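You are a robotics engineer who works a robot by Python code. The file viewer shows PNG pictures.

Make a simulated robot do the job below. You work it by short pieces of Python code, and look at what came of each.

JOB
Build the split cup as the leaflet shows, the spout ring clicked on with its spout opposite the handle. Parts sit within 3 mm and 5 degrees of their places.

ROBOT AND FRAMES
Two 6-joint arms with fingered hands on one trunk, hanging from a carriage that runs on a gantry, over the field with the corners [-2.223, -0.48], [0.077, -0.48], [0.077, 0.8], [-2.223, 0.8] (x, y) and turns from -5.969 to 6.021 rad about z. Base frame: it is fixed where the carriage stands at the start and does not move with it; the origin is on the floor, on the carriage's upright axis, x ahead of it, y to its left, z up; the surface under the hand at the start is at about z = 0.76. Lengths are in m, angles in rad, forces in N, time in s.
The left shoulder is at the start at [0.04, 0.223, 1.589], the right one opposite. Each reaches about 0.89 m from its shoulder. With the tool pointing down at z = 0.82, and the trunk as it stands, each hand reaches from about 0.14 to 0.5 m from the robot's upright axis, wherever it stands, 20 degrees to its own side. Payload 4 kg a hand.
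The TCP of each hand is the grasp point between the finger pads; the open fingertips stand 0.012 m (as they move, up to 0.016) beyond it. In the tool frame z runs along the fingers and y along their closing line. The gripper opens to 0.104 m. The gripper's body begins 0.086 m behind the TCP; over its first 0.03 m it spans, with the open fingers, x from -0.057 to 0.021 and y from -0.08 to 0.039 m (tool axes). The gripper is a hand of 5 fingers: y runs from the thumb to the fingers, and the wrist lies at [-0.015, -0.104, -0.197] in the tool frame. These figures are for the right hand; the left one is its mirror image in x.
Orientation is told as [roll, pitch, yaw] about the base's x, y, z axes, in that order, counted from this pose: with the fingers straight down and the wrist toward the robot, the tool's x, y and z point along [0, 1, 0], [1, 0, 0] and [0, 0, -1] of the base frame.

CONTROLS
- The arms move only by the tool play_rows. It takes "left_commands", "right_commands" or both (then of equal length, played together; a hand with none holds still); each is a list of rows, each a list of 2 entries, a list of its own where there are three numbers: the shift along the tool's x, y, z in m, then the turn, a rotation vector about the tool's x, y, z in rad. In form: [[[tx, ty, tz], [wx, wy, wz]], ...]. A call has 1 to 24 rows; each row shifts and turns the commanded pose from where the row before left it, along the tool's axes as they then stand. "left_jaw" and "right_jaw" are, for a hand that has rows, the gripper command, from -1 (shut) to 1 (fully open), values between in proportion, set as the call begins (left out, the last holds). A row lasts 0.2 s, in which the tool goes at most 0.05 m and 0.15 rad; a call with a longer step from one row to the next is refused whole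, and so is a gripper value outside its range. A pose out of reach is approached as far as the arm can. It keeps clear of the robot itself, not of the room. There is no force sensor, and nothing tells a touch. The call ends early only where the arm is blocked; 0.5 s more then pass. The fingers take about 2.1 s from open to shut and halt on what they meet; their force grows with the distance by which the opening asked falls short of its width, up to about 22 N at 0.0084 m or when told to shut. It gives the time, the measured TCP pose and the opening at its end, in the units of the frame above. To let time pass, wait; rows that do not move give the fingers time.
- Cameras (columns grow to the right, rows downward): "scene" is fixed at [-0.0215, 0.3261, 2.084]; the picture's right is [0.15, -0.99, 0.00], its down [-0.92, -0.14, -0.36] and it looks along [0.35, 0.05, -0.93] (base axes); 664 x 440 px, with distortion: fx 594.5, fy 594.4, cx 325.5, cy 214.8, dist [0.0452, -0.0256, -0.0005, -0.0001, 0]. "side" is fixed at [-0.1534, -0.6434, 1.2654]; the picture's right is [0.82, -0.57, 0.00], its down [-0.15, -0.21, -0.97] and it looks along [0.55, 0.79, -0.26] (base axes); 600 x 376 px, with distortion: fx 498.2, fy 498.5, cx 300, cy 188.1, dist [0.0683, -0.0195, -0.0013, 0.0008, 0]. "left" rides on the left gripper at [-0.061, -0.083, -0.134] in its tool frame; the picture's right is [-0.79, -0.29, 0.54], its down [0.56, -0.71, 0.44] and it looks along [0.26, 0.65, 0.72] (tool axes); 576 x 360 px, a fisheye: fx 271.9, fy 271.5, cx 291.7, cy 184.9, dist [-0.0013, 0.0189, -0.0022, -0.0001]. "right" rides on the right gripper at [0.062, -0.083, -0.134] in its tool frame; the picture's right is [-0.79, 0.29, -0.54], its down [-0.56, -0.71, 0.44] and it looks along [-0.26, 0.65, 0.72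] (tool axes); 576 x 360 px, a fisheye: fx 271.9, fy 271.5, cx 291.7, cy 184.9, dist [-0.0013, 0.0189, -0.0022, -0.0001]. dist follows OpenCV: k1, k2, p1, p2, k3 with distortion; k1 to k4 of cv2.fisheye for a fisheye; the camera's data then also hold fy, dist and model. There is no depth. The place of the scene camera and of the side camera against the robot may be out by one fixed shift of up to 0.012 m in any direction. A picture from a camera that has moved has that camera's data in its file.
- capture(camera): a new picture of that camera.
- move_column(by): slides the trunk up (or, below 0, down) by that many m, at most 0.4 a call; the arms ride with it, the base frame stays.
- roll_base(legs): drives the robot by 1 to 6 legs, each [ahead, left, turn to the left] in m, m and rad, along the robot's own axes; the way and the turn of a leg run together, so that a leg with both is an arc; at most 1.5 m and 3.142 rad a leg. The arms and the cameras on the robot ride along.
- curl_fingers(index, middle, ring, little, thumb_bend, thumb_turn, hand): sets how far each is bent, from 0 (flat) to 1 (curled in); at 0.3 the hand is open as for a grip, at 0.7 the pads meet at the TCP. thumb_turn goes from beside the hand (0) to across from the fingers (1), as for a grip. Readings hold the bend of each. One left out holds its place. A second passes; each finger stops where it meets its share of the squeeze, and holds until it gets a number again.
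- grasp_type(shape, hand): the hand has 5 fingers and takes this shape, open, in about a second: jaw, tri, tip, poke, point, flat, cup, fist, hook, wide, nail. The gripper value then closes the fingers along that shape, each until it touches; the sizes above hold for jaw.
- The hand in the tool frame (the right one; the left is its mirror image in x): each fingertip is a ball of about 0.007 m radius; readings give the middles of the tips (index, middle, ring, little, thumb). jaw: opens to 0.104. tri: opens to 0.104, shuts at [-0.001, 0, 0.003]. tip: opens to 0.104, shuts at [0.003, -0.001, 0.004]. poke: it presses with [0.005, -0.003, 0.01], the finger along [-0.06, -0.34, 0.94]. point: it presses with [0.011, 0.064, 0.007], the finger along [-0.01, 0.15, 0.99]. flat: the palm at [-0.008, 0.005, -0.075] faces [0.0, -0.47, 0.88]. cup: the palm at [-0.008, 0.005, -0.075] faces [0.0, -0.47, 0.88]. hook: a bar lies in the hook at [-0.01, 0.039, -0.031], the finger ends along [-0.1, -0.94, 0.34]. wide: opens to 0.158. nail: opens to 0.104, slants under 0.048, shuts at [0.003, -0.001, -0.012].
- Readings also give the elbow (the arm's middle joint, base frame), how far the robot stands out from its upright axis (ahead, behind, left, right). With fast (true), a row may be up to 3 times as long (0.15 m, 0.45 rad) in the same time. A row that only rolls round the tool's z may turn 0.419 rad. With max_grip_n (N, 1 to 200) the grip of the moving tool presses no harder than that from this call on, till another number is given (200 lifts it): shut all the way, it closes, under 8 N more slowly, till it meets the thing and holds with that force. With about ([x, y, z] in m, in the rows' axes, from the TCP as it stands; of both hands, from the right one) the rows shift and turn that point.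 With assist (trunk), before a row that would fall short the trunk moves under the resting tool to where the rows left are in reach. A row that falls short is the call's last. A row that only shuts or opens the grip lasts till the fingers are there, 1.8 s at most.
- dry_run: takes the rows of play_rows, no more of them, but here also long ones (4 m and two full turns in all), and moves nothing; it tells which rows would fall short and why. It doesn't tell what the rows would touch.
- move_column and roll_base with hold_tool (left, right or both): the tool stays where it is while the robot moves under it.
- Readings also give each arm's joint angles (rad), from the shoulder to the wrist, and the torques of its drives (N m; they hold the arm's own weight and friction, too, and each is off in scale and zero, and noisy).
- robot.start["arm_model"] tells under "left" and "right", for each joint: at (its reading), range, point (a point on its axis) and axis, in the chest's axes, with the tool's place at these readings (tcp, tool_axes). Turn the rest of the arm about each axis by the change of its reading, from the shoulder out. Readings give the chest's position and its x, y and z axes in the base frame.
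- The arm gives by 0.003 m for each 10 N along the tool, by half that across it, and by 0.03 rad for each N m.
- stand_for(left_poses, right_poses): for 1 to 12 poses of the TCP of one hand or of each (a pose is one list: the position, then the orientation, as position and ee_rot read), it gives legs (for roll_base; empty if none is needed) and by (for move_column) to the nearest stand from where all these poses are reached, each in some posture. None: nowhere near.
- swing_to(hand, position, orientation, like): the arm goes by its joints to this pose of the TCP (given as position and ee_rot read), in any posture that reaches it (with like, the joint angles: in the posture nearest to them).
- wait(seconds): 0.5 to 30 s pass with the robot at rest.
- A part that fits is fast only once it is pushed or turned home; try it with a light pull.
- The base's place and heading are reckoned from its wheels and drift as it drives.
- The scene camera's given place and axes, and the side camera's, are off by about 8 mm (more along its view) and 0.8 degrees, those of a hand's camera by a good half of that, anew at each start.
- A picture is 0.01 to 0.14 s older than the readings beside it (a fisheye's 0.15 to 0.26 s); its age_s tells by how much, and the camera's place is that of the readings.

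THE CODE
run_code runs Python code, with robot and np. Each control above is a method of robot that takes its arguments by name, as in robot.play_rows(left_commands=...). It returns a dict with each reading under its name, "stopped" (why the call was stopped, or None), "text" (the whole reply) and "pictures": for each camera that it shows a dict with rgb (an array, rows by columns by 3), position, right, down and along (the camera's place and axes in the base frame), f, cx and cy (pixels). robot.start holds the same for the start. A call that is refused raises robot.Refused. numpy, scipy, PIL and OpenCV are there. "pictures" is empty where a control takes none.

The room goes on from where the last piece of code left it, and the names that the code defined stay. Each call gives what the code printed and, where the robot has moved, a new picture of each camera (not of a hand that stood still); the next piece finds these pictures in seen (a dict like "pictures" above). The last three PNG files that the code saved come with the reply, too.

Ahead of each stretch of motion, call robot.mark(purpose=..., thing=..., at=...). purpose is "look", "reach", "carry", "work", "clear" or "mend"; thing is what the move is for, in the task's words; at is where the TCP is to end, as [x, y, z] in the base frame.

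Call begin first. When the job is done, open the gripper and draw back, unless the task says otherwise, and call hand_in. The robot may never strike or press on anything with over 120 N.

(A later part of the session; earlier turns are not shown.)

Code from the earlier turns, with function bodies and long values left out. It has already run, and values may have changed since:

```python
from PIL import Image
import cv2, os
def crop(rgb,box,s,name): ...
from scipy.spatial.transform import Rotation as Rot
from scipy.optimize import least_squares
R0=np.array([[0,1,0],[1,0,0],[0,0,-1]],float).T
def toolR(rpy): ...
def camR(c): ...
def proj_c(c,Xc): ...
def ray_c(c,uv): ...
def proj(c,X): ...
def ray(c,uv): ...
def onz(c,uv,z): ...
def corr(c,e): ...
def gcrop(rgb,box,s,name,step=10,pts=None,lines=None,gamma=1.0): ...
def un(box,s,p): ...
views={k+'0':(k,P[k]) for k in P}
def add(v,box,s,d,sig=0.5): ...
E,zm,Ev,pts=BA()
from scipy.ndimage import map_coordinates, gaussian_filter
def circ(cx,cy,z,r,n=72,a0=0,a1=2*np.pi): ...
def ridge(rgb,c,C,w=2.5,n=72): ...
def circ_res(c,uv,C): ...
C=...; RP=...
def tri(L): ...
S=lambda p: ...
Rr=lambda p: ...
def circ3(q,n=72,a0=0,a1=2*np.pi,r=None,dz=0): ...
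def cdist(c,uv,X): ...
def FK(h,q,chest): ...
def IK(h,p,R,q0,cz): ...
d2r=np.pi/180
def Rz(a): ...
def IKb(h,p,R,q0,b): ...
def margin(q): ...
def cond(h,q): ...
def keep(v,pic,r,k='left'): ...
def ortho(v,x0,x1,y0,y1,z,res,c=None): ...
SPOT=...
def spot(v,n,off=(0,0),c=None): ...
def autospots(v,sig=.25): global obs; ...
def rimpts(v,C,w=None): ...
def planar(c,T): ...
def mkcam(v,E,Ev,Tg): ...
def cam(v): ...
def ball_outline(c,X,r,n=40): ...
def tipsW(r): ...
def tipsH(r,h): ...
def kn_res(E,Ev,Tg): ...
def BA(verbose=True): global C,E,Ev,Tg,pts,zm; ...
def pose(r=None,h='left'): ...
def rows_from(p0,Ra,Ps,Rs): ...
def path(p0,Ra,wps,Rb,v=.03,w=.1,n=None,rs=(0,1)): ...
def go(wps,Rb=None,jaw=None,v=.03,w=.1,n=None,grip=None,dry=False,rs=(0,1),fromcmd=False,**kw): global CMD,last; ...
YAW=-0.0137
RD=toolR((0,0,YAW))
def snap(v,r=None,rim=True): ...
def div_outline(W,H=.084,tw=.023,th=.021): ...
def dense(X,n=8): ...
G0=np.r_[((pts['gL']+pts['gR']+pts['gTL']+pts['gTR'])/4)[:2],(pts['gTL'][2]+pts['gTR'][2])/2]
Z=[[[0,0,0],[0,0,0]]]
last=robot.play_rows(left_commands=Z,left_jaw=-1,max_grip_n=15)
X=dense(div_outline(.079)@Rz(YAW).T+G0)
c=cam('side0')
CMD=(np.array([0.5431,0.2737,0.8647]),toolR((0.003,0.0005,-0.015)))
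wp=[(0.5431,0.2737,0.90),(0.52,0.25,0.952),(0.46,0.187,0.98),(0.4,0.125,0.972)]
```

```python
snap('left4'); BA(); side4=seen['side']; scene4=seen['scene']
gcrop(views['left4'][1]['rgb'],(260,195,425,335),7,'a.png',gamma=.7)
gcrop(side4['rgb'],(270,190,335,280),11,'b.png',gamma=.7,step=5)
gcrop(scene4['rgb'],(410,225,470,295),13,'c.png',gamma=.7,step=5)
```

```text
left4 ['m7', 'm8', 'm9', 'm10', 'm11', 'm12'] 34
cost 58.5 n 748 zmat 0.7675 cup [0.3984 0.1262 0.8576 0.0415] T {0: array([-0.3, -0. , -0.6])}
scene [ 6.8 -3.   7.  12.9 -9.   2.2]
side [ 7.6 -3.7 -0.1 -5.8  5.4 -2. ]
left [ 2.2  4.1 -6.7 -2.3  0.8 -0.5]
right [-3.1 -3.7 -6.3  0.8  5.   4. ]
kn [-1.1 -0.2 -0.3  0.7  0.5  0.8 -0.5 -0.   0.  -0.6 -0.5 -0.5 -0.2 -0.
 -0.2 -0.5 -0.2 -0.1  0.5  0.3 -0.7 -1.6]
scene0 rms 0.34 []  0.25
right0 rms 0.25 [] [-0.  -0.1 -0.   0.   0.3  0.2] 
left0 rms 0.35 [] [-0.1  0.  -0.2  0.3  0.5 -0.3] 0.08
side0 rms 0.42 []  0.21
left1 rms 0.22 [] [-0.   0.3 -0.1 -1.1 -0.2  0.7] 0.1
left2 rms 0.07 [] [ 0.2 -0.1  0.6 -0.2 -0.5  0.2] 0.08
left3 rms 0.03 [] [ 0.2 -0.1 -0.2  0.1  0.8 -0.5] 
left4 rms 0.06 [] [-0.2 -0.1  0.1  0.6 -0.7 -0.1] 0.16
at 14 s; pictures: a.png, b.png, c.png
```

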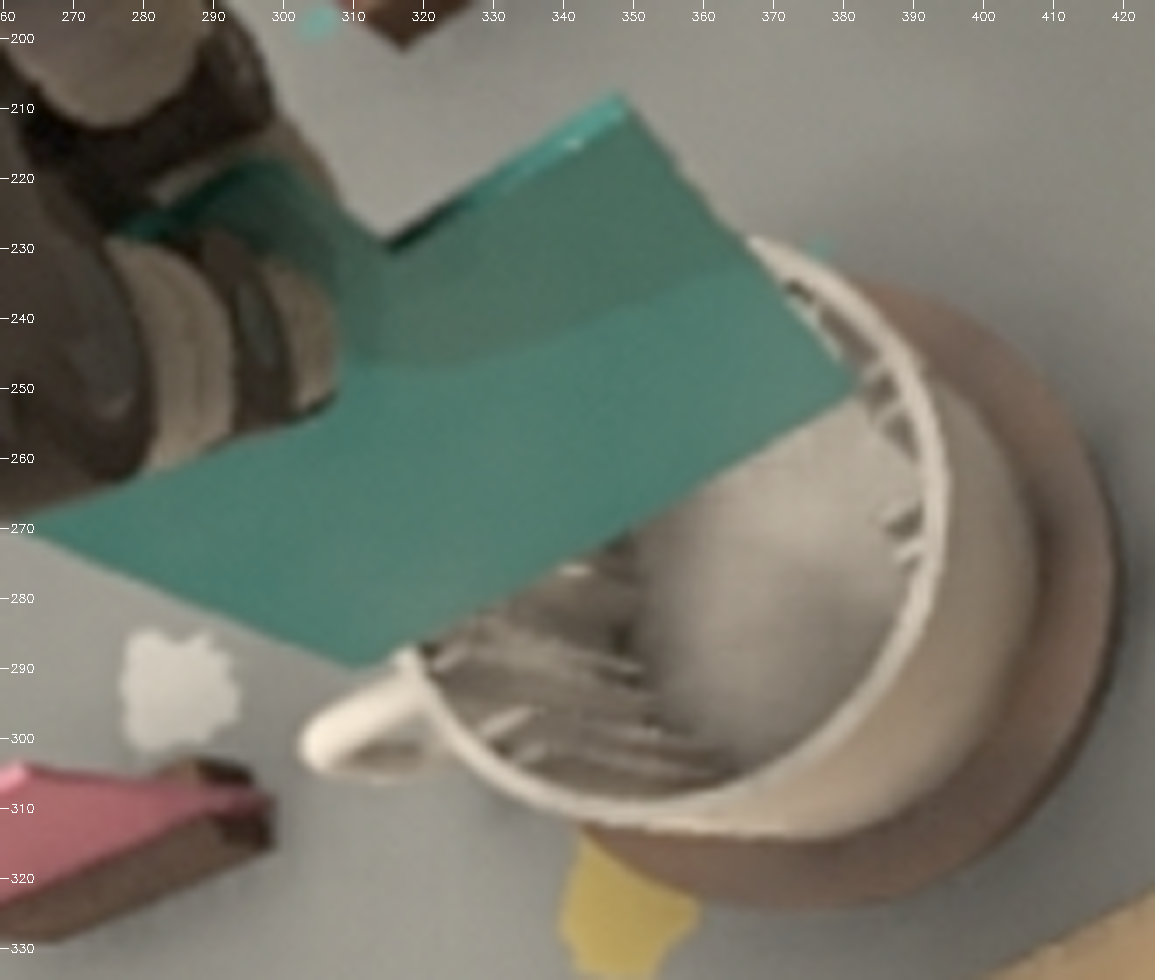

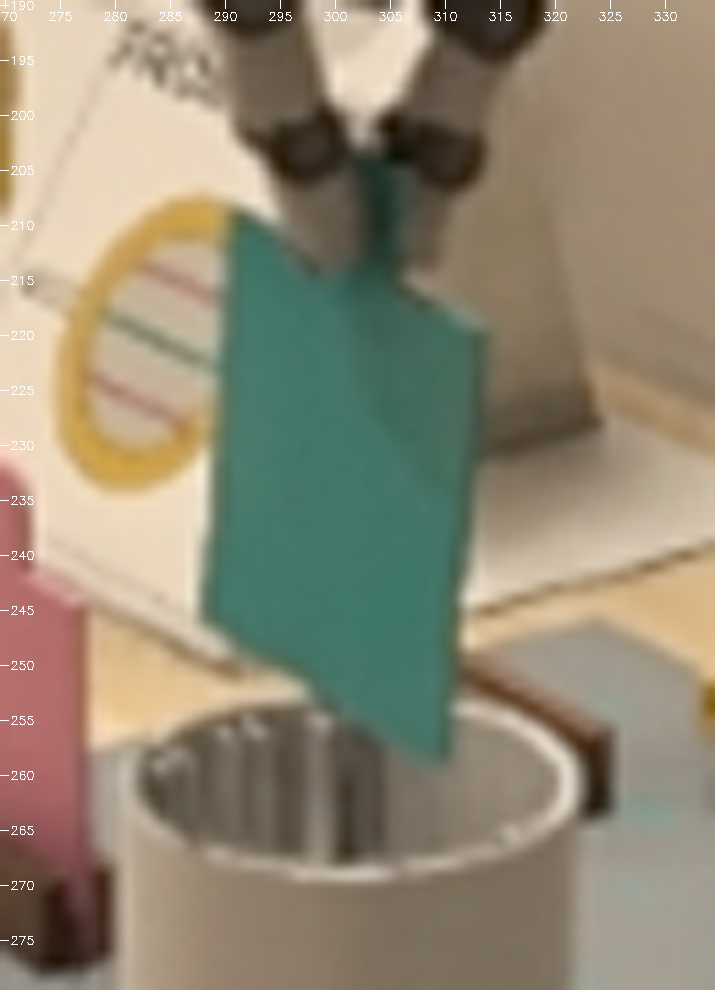

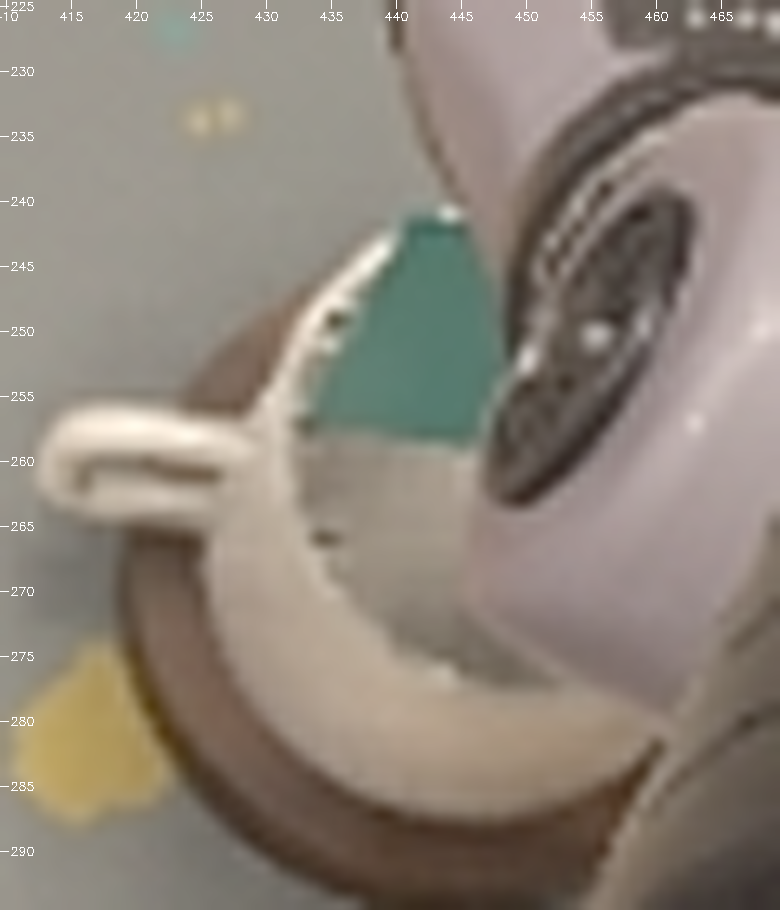

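```python
# divider frame: origin = middle of the bottom edge, x normal, y along, z up
def segs(W,H,tw=.023,th=.021):
    return {'bot':((-W/2,0),(W/2,0),(0,-1)),'R':((-W/2,0),(-W/2,H),(-1,0)),'L':((W/2,0),(W/2,H),(1,0)),'shR':((-W/2,H),(-tw/2,H),(0,1)),'shL':((W/2,H),(tw/2,H),(0,1)),
            'top':((-tw/2,H+th),(tw/2,H+th),(0,1)),'tR':((-tw/2,H),(-tw/2,H+th),(-1,0)),'tL':((tw/2,H),(tw/2,H+th),(1,0))}
def dpose(q): return q[:3],Rot.from_euler('xyz',q[3:6]).as_matrix()
def edge_model(c,q,name,ts):
    p,R=dpose(q); W,H,t=q[6:9]; a,b,n=segs(W,H)[name]; ts=np.asarray(ts)
    yz=np.array(a)+ts[:,None]*(np.array(b)-np.array(a)); n3=R@np.r_[0,n]; mid=p+R@np.r_[0,yz.mean(0)]
    v=c['position']-mid; near=np.sign(v@R[:,0]); side=-near if v@n3>0 else near
    X=p+np.c_[np.full(len(ts),side*t/2),yz]@R.T; d3=R@np.r_[0,np.array(b)-np.array(a)]
    u=proj(c,X); tt=proj(c,X+d3*1e-3)-u; tt/=np.linalg.norm(tt,axis=1)[:,None]; nn=np.c_[tt[:,1],-tt[:,0]]
    o=proj(c,X+n3*1e-4)-u; nn*=np.sign((nn*o).sum(1))[:,None]
    return u,nn
def find_edge(rgb,u,n,col,w=3.,mind=18):
    s=np.arange(-w-2.5,w+2.51,.1); v=np.stack([map_coordinates(rgb[...,k].astype(float),[u[1]+s*n[1],u[0]+s*n[0]],order=1) for k in range(3)],1)
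    sm=v.sum(1)+20
    ch=((v[:,1]-v[:,0]) if col=='g' else (v[:,0]-v[:,1]))/sm
    ci=ch[:15].mean(); co=ch[-15:].mean()
    if ci<(.07 if col=='g' else .13) or ci-co<.06: return None
    k=np.where(ch>(ci+co)/2)[0][-1]
    if k<20 or k>len(s)-22: return None
    Y=v@[.3,.59,.11]; yi=Y[k-20:k-13].mean(); yo=Y[k+14:k+21].mean()
    if abs(yi-yo)>mind:
        f=(Y[k-15:k+16]-yi)/(yo-yi); cr=np.where((f[:-1]<.5)&(f[1:]>=.5))[0]
        if len(cr)==1:
            j=cr[0]; return u+n*(s[k-15+j]+.1*(.5-f[j])/(f[j+1]-f[j])),1.
    return u+n*(s[k]+.05),.5
def fit_div(q0,VS,col,prior,iters=4,w0=5,show=True):
    q=np.array(q0,float)
    for it in range(iters):
        M=[]
        for vi,(c,rgb,ed) in enumerate(VS):
            for name,(t0,t1,n) in ed.items():
                ts=np.linspace(t0,t1,n); u,nn=edge_model(c,q,name,ts); L=[]
                for t_,a,b in zip(ts,u,nn):
                    e=find_edge(rgb,a,b,col,w=w0 if it==0 else 2.)
                    if e is not None: L.append((t_,e[0],e[1]))
                if L: M.append((vi,name,np.array([l[0] for l in L]),np.array([l[1] for l in L]),np.array([l[2] for l in L])))
        def f(x,parts=False):
            r=[]
            for vi,name,ts,U,wt in M:
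                u,nn=edge_model(VS[vi][0],x[:9],name,ts); r.append((((U-u)*nn).sum(1)-x[9+vi])*(1 if parts else wt/.3/np.sqrt(max(1,len(ts)/4))))
            if parts: return r
            r.append(np.array([(x[i]-m)/s for i,(m,s) in prior.items()])); r.append(x[9:]/.15)
            return np.concatenate(r)
        s=least_squares(f,np.r_[q,np.zeros(len(VS))],loss='soft_l1',f_scale=.7,x_scale=[.001]*3+[.01]*3+[.001]*3+[.3]*len(VS)); q=s.x[:9]
    sd=np.sqrt(np.diag(np.linalg.pinv(s.jac.T@s.jac)))
    if show:
        print('pos',np.round(q[:3],4),'rpy deg',np.round(q[3:6]/d2r,2),'WHt',np.round(q[6:9]*1000,1),'bias',s.x[9:].round(2)); print(' sd',np.round(sd[:3]*1000,2),np.round(sd[3:6]/d2r,2),np.round(sd[6:9]*1000,2))
        print([(m[0],m[1],len(r),round(float(np.median(r)),2),round(float(r.std()),2)) for m,r in zip(M,f(s.x,True))])
    return q,M
def div_lines(c,q):
    p,R=dpose(q); W,H,t=q[6:9]; O=dense(div_outline(W,H)+[0,0,H+.021])
    return [proj(c,p+(O+[sx*t/2,0,0])@R.T) for sx in(-1,1)]
EL={'bot':(.05,.95,24),'R':(.08,.92,16),'L':(.08,.8,16),'shR':(.1,.7,8)}
ES={'bot':(.1,.9,16),'R':(.1,.9,16),'L':(.1,.9,16),'shR':(.15,.6,4),'shL':(.15,.6,4)}
EC={'bot':(.68,.9,8),'L':(.2,.8,8)}
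q0=[.393,.1235,.875,0,-4*d2r*-1,YAW,.078,.084,.003]
VS=[(cam('left4'),views['left4'][1]['rgb'],EL),(cam('side0'),side4['rgb'],ES),(cam('scene0'),scene4['rgb'],EC)]
qg,M=fit_div(q0,VS,'g',{8:(.003,.0003)},w0=6)
gcrop(VS[0][1],(260,195,425,335),7,'a.png',gamma=.7,lines=div_lines(VS[0][0],qg),pts=np.concatenate([m[3] for m in M if m[0]==0]))
gcrop(VS[1][1],(270,190,335,280),11,'b.png',gamma=.7,step=5,lines=div_lines(VS[1][0],qg),pts=np.concatenate([m[3] for m in M if m[0]==1]))
```

```text
pos [0.3941 0.1283 0.8738] rpy deg [2.58 3.38 0.88] WHt [77.3 83.9  3.1] bias [ 0.01 -0.24  0.08]
 sd [0.39 0.38 0.82] [0.4  0.5  0.35] [0.46 1.17 0.29]
[(0, 'bot', 24, -0.11, 0.3), (0, 'R', 16, -0.06, 0.31), (0, 'L', 16, -0.02, 0.14), (0, 'shR', 8, 0.07, 0.16), (1, 'bot', 16, -0.08, 0.43), (1, 'R', 16, -0.19, 0.26), (1, 'L', 16, 0.09, 0.13), (1, 'shR', 4, -0.12, 0.35), (1, 'shL', 4, -0.22, 0.57), (2, 'bot', 8, 0.08, 0.11), (2, 'L', 8, -0.05, 0.39)]
at 14 s; pictures: a.png, b.png
```

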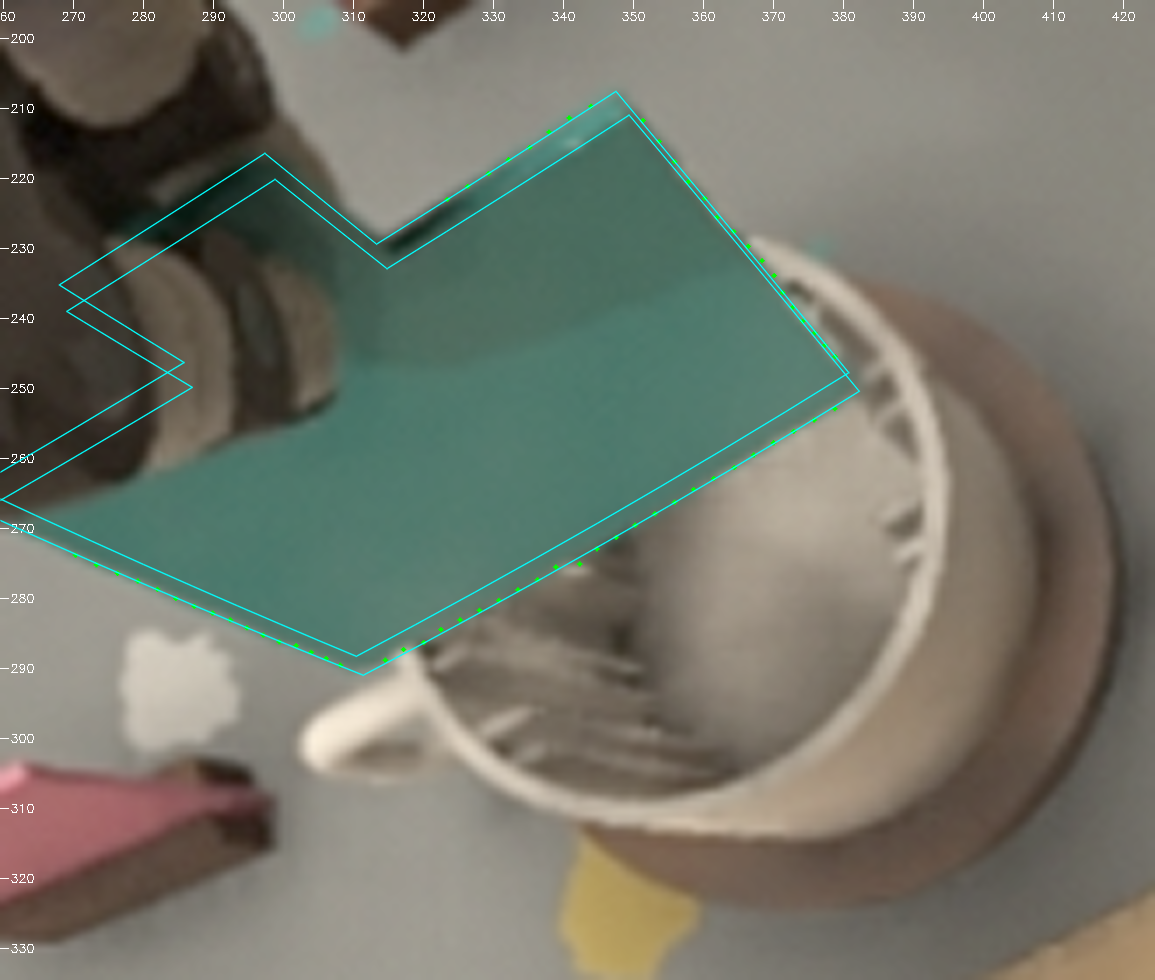

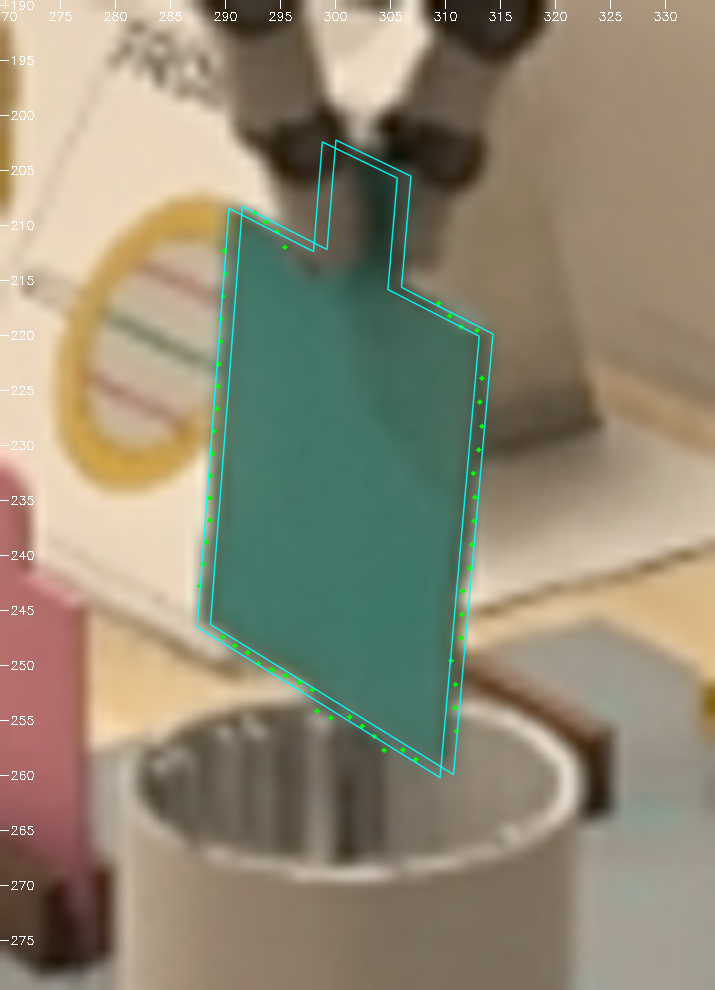

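```python
def cupview(v,dz,rgb=None,res=.00016,h=.048):
    c=cam(v); xs=np.arange(h,-h,-res); Xg,Yg=np.meshgrid(xs,xs,indexing='ij')
    X=np.stack([Xg.ravel(),Yg.ravel(),0*Xg.ravel()],1)@Rz(YAW).T+[C[0],C[1],C[2]+dz]
    p=proj(c,X).reshape(Xg.shape+(2,)).astype(np.float32)
    return cv2.remap(views[v][1]['rgb'] if rgb is None else rgb,p[...,0],p[...,1],cv2.INTER_CUBIC),xs
from scipy.signal import find_peaks
for dz in (0,-.002,-.004):
  print('dz',dz)
  for v in('left0','left1','left4','scene0'):
    im,xs=cupview(v,dz); g=im.astype(float).mean(2); o=[]
    for sy in(1,-1):
        for x0,ya,yb in((.019,.029,.032),(0,.0355,.0375),(-.019,.029,.032)):
            m=(xs*sy>ya)&(xs*sy<yb); pr=g[:,m].mean(1); k=abs(xs-x0)<.006
            pk,_=find_peaks(np.where(k,pr,0),prominence=6); pk=[i for i in pk if k[i-1] and k[i+1]]
            o.append(np.round(xs[pk]*1000,1).tolist())
    print(' ',v,o)
Image.fromarray(np.vstack([np.hstack([cupview(v,-.002)[0] for v in vs]) for vs in(('left0','left1'),('left4','scene0'))])).save('a.png')
```

```text
dz 0
  left0 [[21.4, 15.2], [2.4, -3.4], [-16.2], [21.4, 14.7], [2.2, -3.8], [-16.6, -23.2]]
  left1 [[22.2, 16.3], [1.6, -2.6], [-15.2, -21.3], [22.2, 16.3], [3.5, -2.4], [-15.2, -21.1]]
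  left4 [[], [0.8, -4.5], [-16.8, -23.0], [], [1.6, -4.6], [-13.3, -17.0, -22.9]]
  scene0 [[21.3, 13.9], [1.9, -5.0], [-17.0, -22.7], [22.1, 14.7], [2.7, -4.2], [-16.6, -23.2]]
dz -0.002
  left0 [[22.2, 15.7], [3.0, -2.9], [-15.7], [21.8, 15.2], [2.7, -3.4], [-16.2, -22.2]]
  left1 [[22.1, 16.2], [1.3, -2.9], [-15.5, -21.8], [22.1, 16.2], [3.4, -2.7], [-15.7, -21.8]]
  left4 [[13.9], [1.1, -3.7], [-16.3, -22.4], [18.1], [2.4, -3.8], [-16.3, -22.4]]
  scene0 [[21.9, 14.7], [2.6, -4.3], [-16.3, -22.1], [22.7, 15.5], [3.4, -3.7], [-16.0, -22.6]]
dz -0.004
  left0 [[16.3], [3.5, -2.6], [-15.4], [22.2, 15.8], [3.2, -3.0], [-15.7, -21.9]]
  left1 [[21.9, 16.0], [1.0, -3.2], [-16.0, -22.2], [22.1, 16.0], [3.0, -3.0], [-16.2, -22.2]]
  left4 [[14.7], [1.8, -3.0], [-15.7, -21.8], [18.9], [3.2, -3.2], [-15.7, -21.9]]
  scene0 [[22.7, 15.4], [3.4, -3.7], [-15.7, -21.6], [23.2, 16.2], [4.0, -3.0], [-15.4, -21.9]]
at 14 s; pictures: a.png
```

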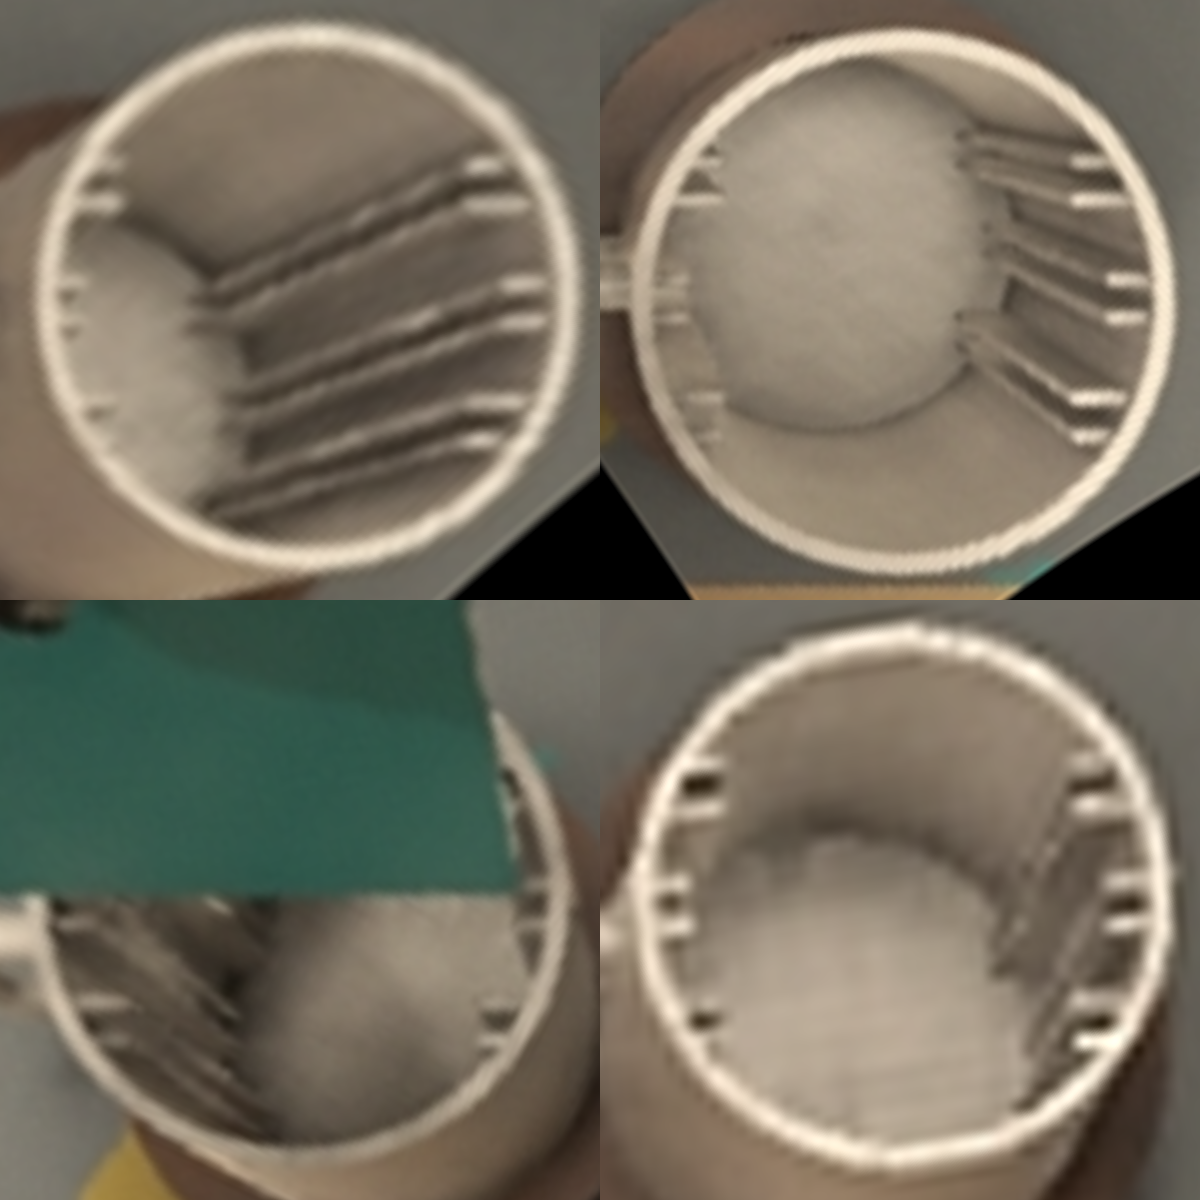

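```python
def target_cmd(q,off,z,rpy=(0,0,0)):
    p,R=dpose(q); pt=np.array([C[0],C[1],z])+Rz(YAW)@np.r_[off,0]; Rt=Rz(YAW)@Rot.from_euler('xyz',rpy).as_matrix(); D=Rt@R.T
    return pt+D@(CMD[0]-p), D@CMD[1]
pt,Rt=target_cmd(qg,(0,0),C[2]+.002); print(pt,Rot.from_matrix(Rt@R0.T).as_euler('xyz'))
robot.mark(purpose='carry',thing='green divider',at=pt.tolist())
go([pt],Rt,fromcmd=True,n=5)
```

```text
[0.3983935  0.12718005 0.95804627] [-0.04333833 -0.06030297 -0.04018156]
t 15.6 stop None pos [0.3986, 0.1271, 0.9556] rot [-0.042, -0.062, -0.035] w 0.0001 chest z 1.4889 err mm [ 0.2 -0.1 -2.4]
at 16 s; pictures: scene, left, side
```

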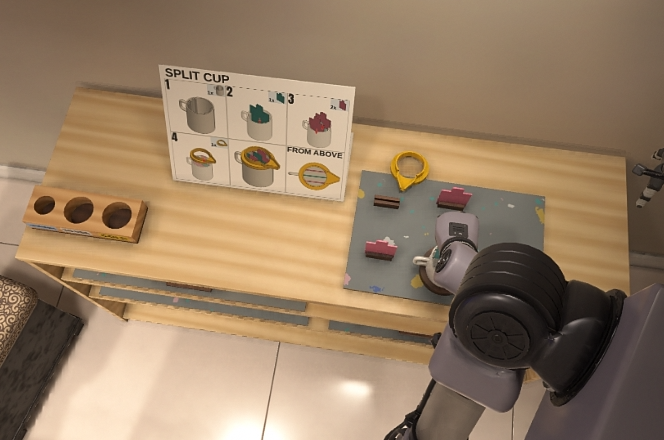

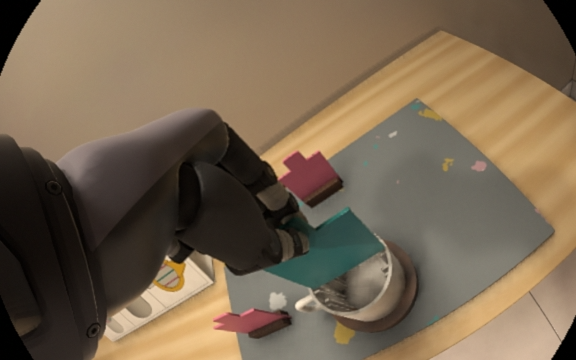

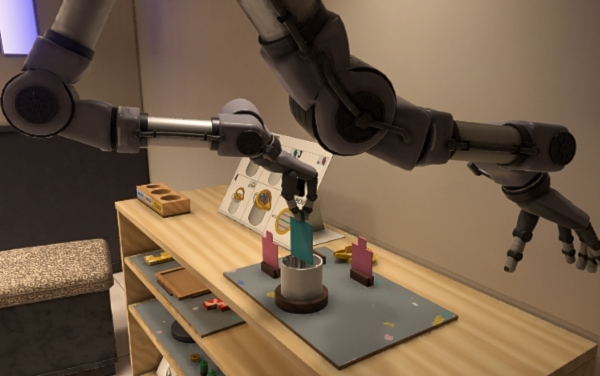

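```python
def measure(v,q0,col,prior,EL=EL,ES=ES,EC=None,w0=3,ba=True,pics=True):
    snap(v); BA(False)
    sd=robot.capture(camera='side')['pictures']['side']; sc=robot.capture(camera='scene')['pictures']['scene']
    SIDE[v]=sd; SCENE[v]=sc
    VS=[(cam(v),views[v][1]['rgb'],EL),(cam('side0'),sd['rgb'],ES)]+([(cam('scene0'),sc['rgb'],EC)] if EC else [])
    q,M=fit_div(q0,VS,col,prior,w0=w0)
    p,R=dpose(q); rel=lambda x:np.round(Rz(YAW).T@(x-C[:3])*1000,1)
    print('cup',np.round(C,4),'Ev',np.round(Ev[v]*1000,1),'rim res',circ_res(cam(v),RP[v],C).std().round(2) if v in RP else None)
    print('rel centre',rel(p),'Lcorner',rel(p+R[:,1]*q[6]/2),'Rcorner',rel(p-R[:,1]*q[6]/2),'yaw err',round((q[5]-YAW)/d2r,2))
    if pics:
        gcrop(VS[0][1],(260,195,425,335),7,'a.png',gamma=.7,lines=div_lines(VS[0][0],q))
        gcrop(VS[1][1],(270,200,335,290),11,'b.png',gamma=.7,step=5,lines=div_lines(VS[1][0],q))
        Image.fromarray(np.hstack([cupview(v,-.003)[0],cupview('scene0',-.003,sc['rgb'])[0]])).save('c.png')
    return q
SIDE={};SCENE={}
qg=measure('left5',[C[0],C[1],C[2]+.002,0,0,YAW,.078,.084,.003],'g',{8:(.003,.0003),7:(.084,.001)},EC=EC)
```

```text
left5 ['m7', 'm8', 'm9', 'm10', 'm11', 'm12'] 13
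pos [0.3973 0.1238 0.86  ] rpy deg [-2.52  0.56 -1.32] WHt [77.8 83.   3. ] bias [ 0.01 -0.11  0.  ]
 sd [0.4  0.27 0.79] [0.36 0.48 0.46] [0.59 1.08 0.28]
[(0, 'bot', 24, 0.04, 0.2), (0, 'R', 16, -0.03, 0.15), (0, 'L', 16, 0.01, 0.12), (0, 'shR', 8, -0.01, 0.17), (1, 'bot', 16, -0.39, 0.31), (1, 'R', 16, 0.06, 0.18), (1, 'L', 16, -0.07, 0.07), (1, 'shR', 4, 0.26, 0.18), (1, 'shL', 4, -0.47, 0.46), (2, 'bot', 1, -0.08, 0.0), (2, 'L', 1, 0.08, 0.0)]
cup [0.3984 0.126  0.8578 0.0415] Ev [ 0.5  0.3 -0.1 -2.   3.9  1.5] rim res 0.16
rel centre [-1.1 -2.2  2.2] Lcorner [-0.8 36.7  0.5] Rcorner [ -1.5 -41.1   3.9] yaw err -0.54
at 16 s; pictures: a.png, b.png, c.png
```

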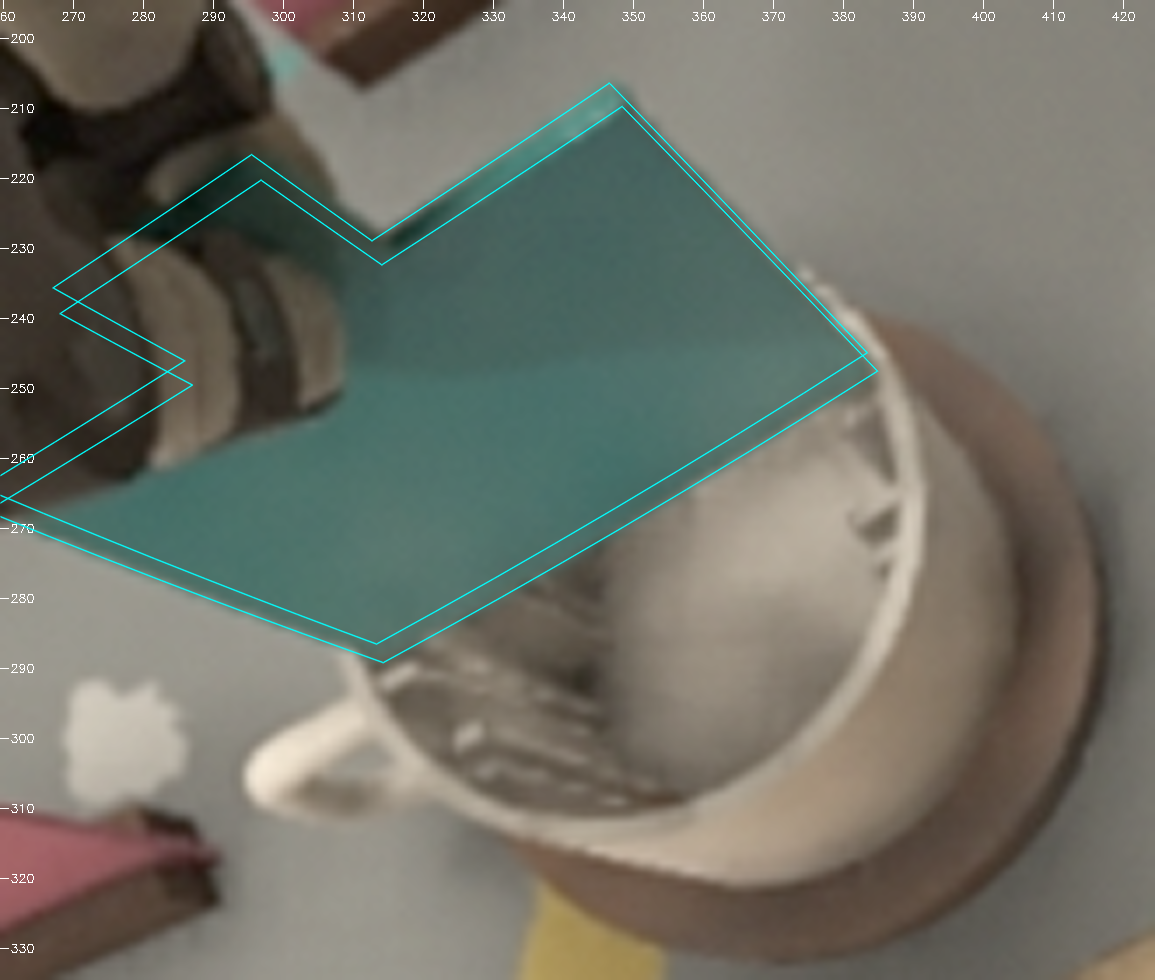

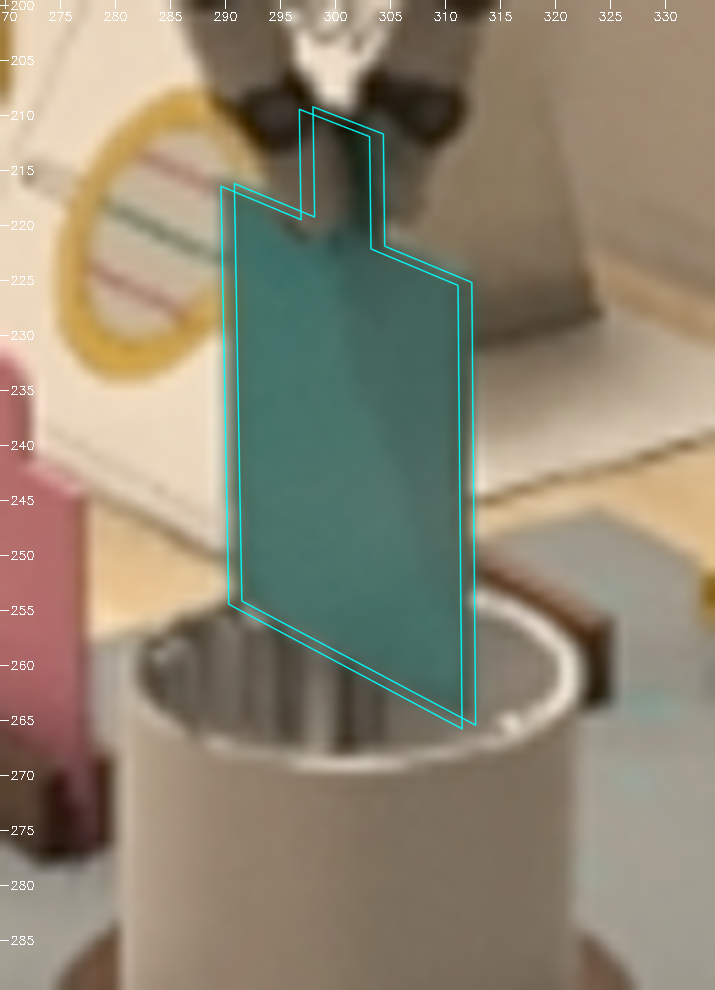

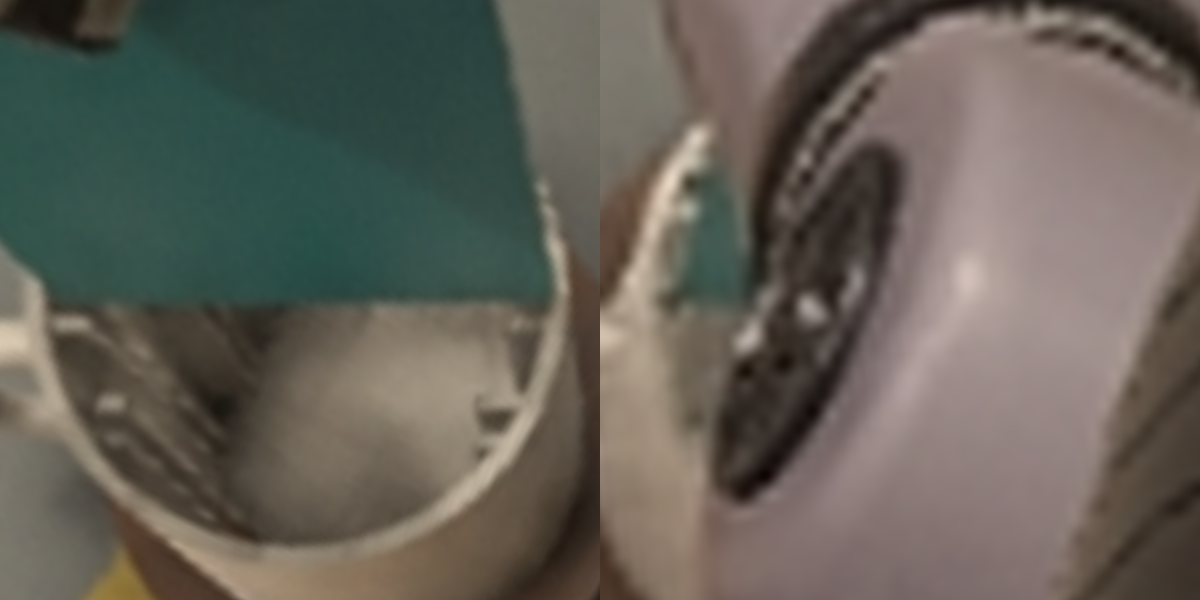

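```python
print(last['left_fingertips'],last['left_bend'])
for i in range(2):
    r=robot.capture(camera='left'); p=r['pictures']['left']; print(r.get('time_s'),p['age_s'],p['position'])
    q,M=fit_div(qg,[(cam('left5'),p['rgb'],EL),(cam('side0'),SIDE['left5']['rgb'],ES)],'g',{8:(.003,.0003),7:(.084,.001)},w0=3)
c=cam('side0')
a=gcrop(SIDE['left5']['rgb'],(275,240,330,280),12,None,gamma=.7,step=5)
b=gcrop(SIDE['left5']['rgb'],(275,240,330,280),12,None,gamma=.7,step=5,lines=[proj(c,circ(*C))],pts=proj(c,C[:3]+np.array([[0,.04,0],[0,-.04,0]])@Rz(YAW).T))
Image.fromarray(np.vstack([a,b])).save('a.png')
Image.fromarray(np.vstack([gcrop(views[v][1]['rgb'],(255,195,395,265),7,None,gamma=.6) for v in('left4','left5')])).save('b.png')
```

```text
[[-0.0068, 0.0038, 0.0042], [0.0099, 0.0046, 0.004], [0.0276, -0.0044, -0.0651], [0.0436, -0.0072, -0.0705], [0.0001, -0.008, 0.0029]] [0.71, 0.71, 1.0, 1.0, 0.69, 1.0]
None 0.197 [0.3067 0.0757 1.0894]
pos [0.3972 0.1237 0.8601] rpy deg [-2.48  0.48 -1.05] WHt [77.5 83.   3. ] bias [ 0.01 -0.14]
 sd [0.43 0.35 0.82] [0.36 0.49 0.61] [0.82 1.07 0.28]
[(0, 'bot', 24, 0.02, 0.22), (0, 'R', 16, -0.01, 0.15), (0, 'L', 16, 0.03, 0.14), (0, 'shR', 8, 0.04, 0.17), (1, 'bot', 16, -0.31, 0.31), (1, 'R', 16, 0.08, 0.18), (1, 'L', 16, -0.1, 0.07), (1, 'shR', 4, 0.24, 0.19), (1, 'shL', 4, -0.42, 0.42)]
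None 0.197 [0.3067 0.0757 1.0894]
pos [0.3972 0.1237 0.8601] rpy deg [-2.46  0.5  -1.09] WHt [77.5 83.   3. ] bias [ 0.01 -0.14]
 sd [0.43 0.35 0.82] [0.37 0.49 0.62] [0.82 1.08 0.28]
[(0, 'bot', 24, 0.02, 0.24), (0, 'R', 16, -0.02, 0.16), (0, 'L', 16, 0.02, 0.13), (0, 'shR', 8, 0.01, 0.18), (1, 'bot', 16, -0.31, 0.31), (1, 'R', 16, 0.08, 0.18), (1, 'L', 16, -0.1, 0.07), (1, 'shR', 4, 0.25, 0.18), (1, 'shL', 4, -0.44, 0.45)]
at 16 s; pictures: a.png, b.png
```

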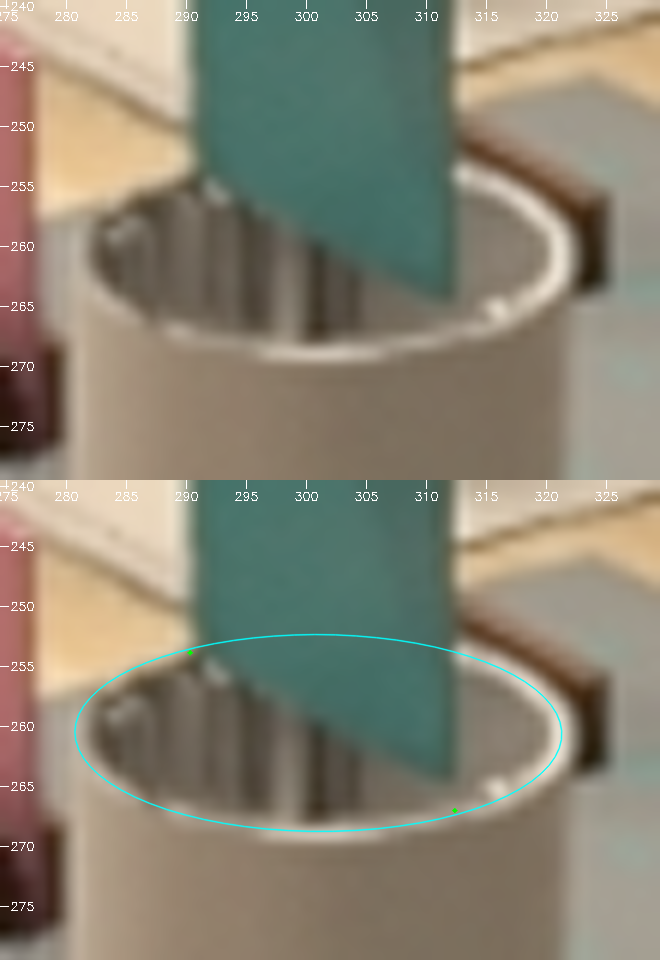

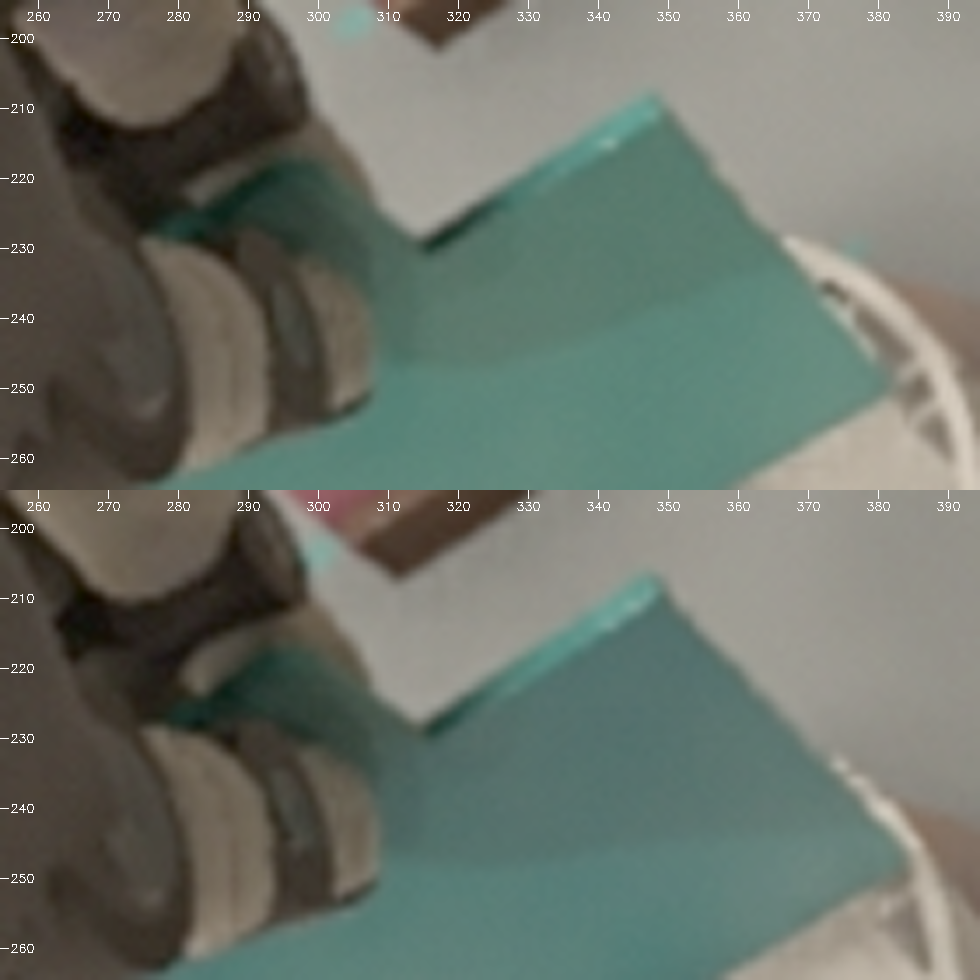

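```python
# extra mat blobs near the cup
print(onz(cam('left5'),[(277.5,300.8)],zm),onz(cam('left4'),[(285.5,293.3)],zm))
SPOT['m16']=('w',.019); pts['m16']=onz(cam('left4'),[(285.5,293.3)],zm)[0]
for v in('left2','left3','left4','left5'): print(v,autospots(v))
def rimpts(v,C,rgb=None):
    c=cam(v); im=(views[v][1]['rgb'] if rgb is None else rgb).astype(float); g=im.mean(2); n=120; X=circ(*C,n=n+1)[:-1]; out=[]
    s=np.arange(-.0045,.00451,.0001); ch=abs(im[...,0]-im[...,1]*1.1)/(g+10)
    for x in X:
        d=x-np.r_[C[:2],C[2]]; d/=np.linalg.norm(d); L=x+s[:,None]*d; p=proj(c,L)
        if p[:,0].min()<3 or p[:,0].max()>g.shape[1]-3 or p[:,1].min()<3 or p[:,1].max()>g.shape[0]-3: continue
        val=map_coordinates(g,[p[:,1],p[:,0]],order=3); i=25+val[25:-25].argmax(); pk=val[i]
        if map_coordinates(ch,[p[20:-20,1],p[20:-20,0]],order=1).max()>.3: continue
        a=val[:i].min(); b=val[i:].min()
        if pk-max(a,b)<22 or pk<110: continue
        l=np.where(val[:i]<(pk+a)/2)[0]; h=np.where(val[i:]<(pk+b)/2)[0]
        if not len(l) or not len(h): continue
        l=l[-1]; h=i+h[0]
        if not .0018<(h-l)*.0001<.0042: continue
        out.append(proj(c,x+d*(s[l]+s[h])/2)[0])
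    return np.array(out)
for v in('left4','left5'): RP[v]=rimpts(v,C); print(len(RP[v]))
import inspect
_BA=BA
BA(True)
qg,M=fit_div(qg,[(cam('left5'),views['left5'][1]['rgb'],EL),(cam('side0'),SIDE['left5']['rgb'],ES)],'g',{8:(.003,.0003),7:(.084,.001),6:(.078,.0006)},w0=3)
print(np.round(Rz(YAW).T@(qg[:3]-C[:3])*1000,1))
c=cam('left5')
ribs=[proj(c,np.array([[x0+dx,sy*y0,-.003],[x0+dx,sy*np.sqrt(.04**2-(x0+dx)**2),-.003]])@Rz(YAW).T+C[:3]) for x0,y0 in((0,.034),(-.019,.028)) for dx in(-.00305,.00305) for sy in(-1,1)]
gcrop(views['left5'][1]['rgb'],(295,225,405,325),10,'a.png',gamma=.7,pts=RP['left5'],lines=[proj(c,circ(*C))]+ribs)
```

```text
[[0.44562097 0.25568577 0.76784077]] [[0.4463513  0.25640262 0.76784077]]
left2 ['m2', 'm3', 'm4', 'm5', 'm6', 'm7', 'm8', 'm9', 'm10', 'm11']
left3 ['m2', 'm3', 'm4', 'm5', 'm6', 'm7', 'm8', 'm10', 'm11']
left4 ['m7', 'm8', 'm9', 'm10', 'm11', 'm12']
left5 ['m7', 'm8', 'm9', 'm10', 'm11', 'm12']
58
39
cost 68.8 n 829 zmat 0.7678 cup [0.3984 0.1261 0.8578 0.0415] T {0: array([-0.1,  0.1, -0.4])}
scene [ 6.8 -3.5  7.8 12.3 -8.8  2. ]
side [ 8.  -3.7  0.3 -5.8  4.9 -1.7]
left [ 2.3  3.9 -6.7 -3.3  1.8 -0.3]
right [-3.1 -3.5 -6.4  0.5  4.8  3.8]
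kn [-1.1 -0.2 -0.3  0.7  0.6  0.7 -0.4 -0.1  0.1 -0.5 -0.5 -0.4 -0.2  0.
 -0.3 -0.6 -0.3 -0.1  0.4  0.3 -0.7 -1.5]
scene0 rms 0.34 []  0.25
right0 rms 0.25 [] [-0.  -0.  -0.   0.   0.3  0.2] 
left0 rms 0.35 [] [-0.1  0.  -0.2  0.8  0.3 -0.6] 0.09
side0 rms 0.42 []  0.21
left1 rms 0.23 [] [-0.1  0.3 -0.1 -0.6 -0.7  0.3] 0.1
left2 rms 0.07 [] [ 0.1 -0.1  0.5  0.1 -0.9 -0.1] 0.08
left3 rms 0.04 [] [ 0.  -0.1 -0.2  0.3  0.6 -0.9] 
left4 rms 0.08 [] [-0.4 -0.2  0.1  1.  -1.4 -0.2] 0.14
left5 rms 0.12 [] [ 0.6  0.2 -0.  -2.3  3.7  1.9] 0.2
pos [0.3971 0.1236 0.8602] rpy deg [-2.52  0.65 -1.26] WHt [77.8 82.9  2.9] bias [-0.02 -0.13]
 sd [0.43 0.33 0.82] [0.35 0.47 0.49] [0.55 1.1  0.3 ]
[(0, 'bot', 24, -0.02, 0.23), (0, 'R', 16, -0.05, 0.17), (0, 'L', 16, -0.02, 0.13), (0, 'shR', 8, 0.02, 0.17), (1, 'bot', 16, -0.27, 0.31), (1, 'R', 16, -0.02, 0.18), (1, 'L', 16, -0.0, 0.07), (1, 'shR', 4, 0.2, 0.19), (1, 'shL', 4, -0.53, 0.48)]
[-1.2 -2.5  2.4]
at 16 s; pictures: a.png
```

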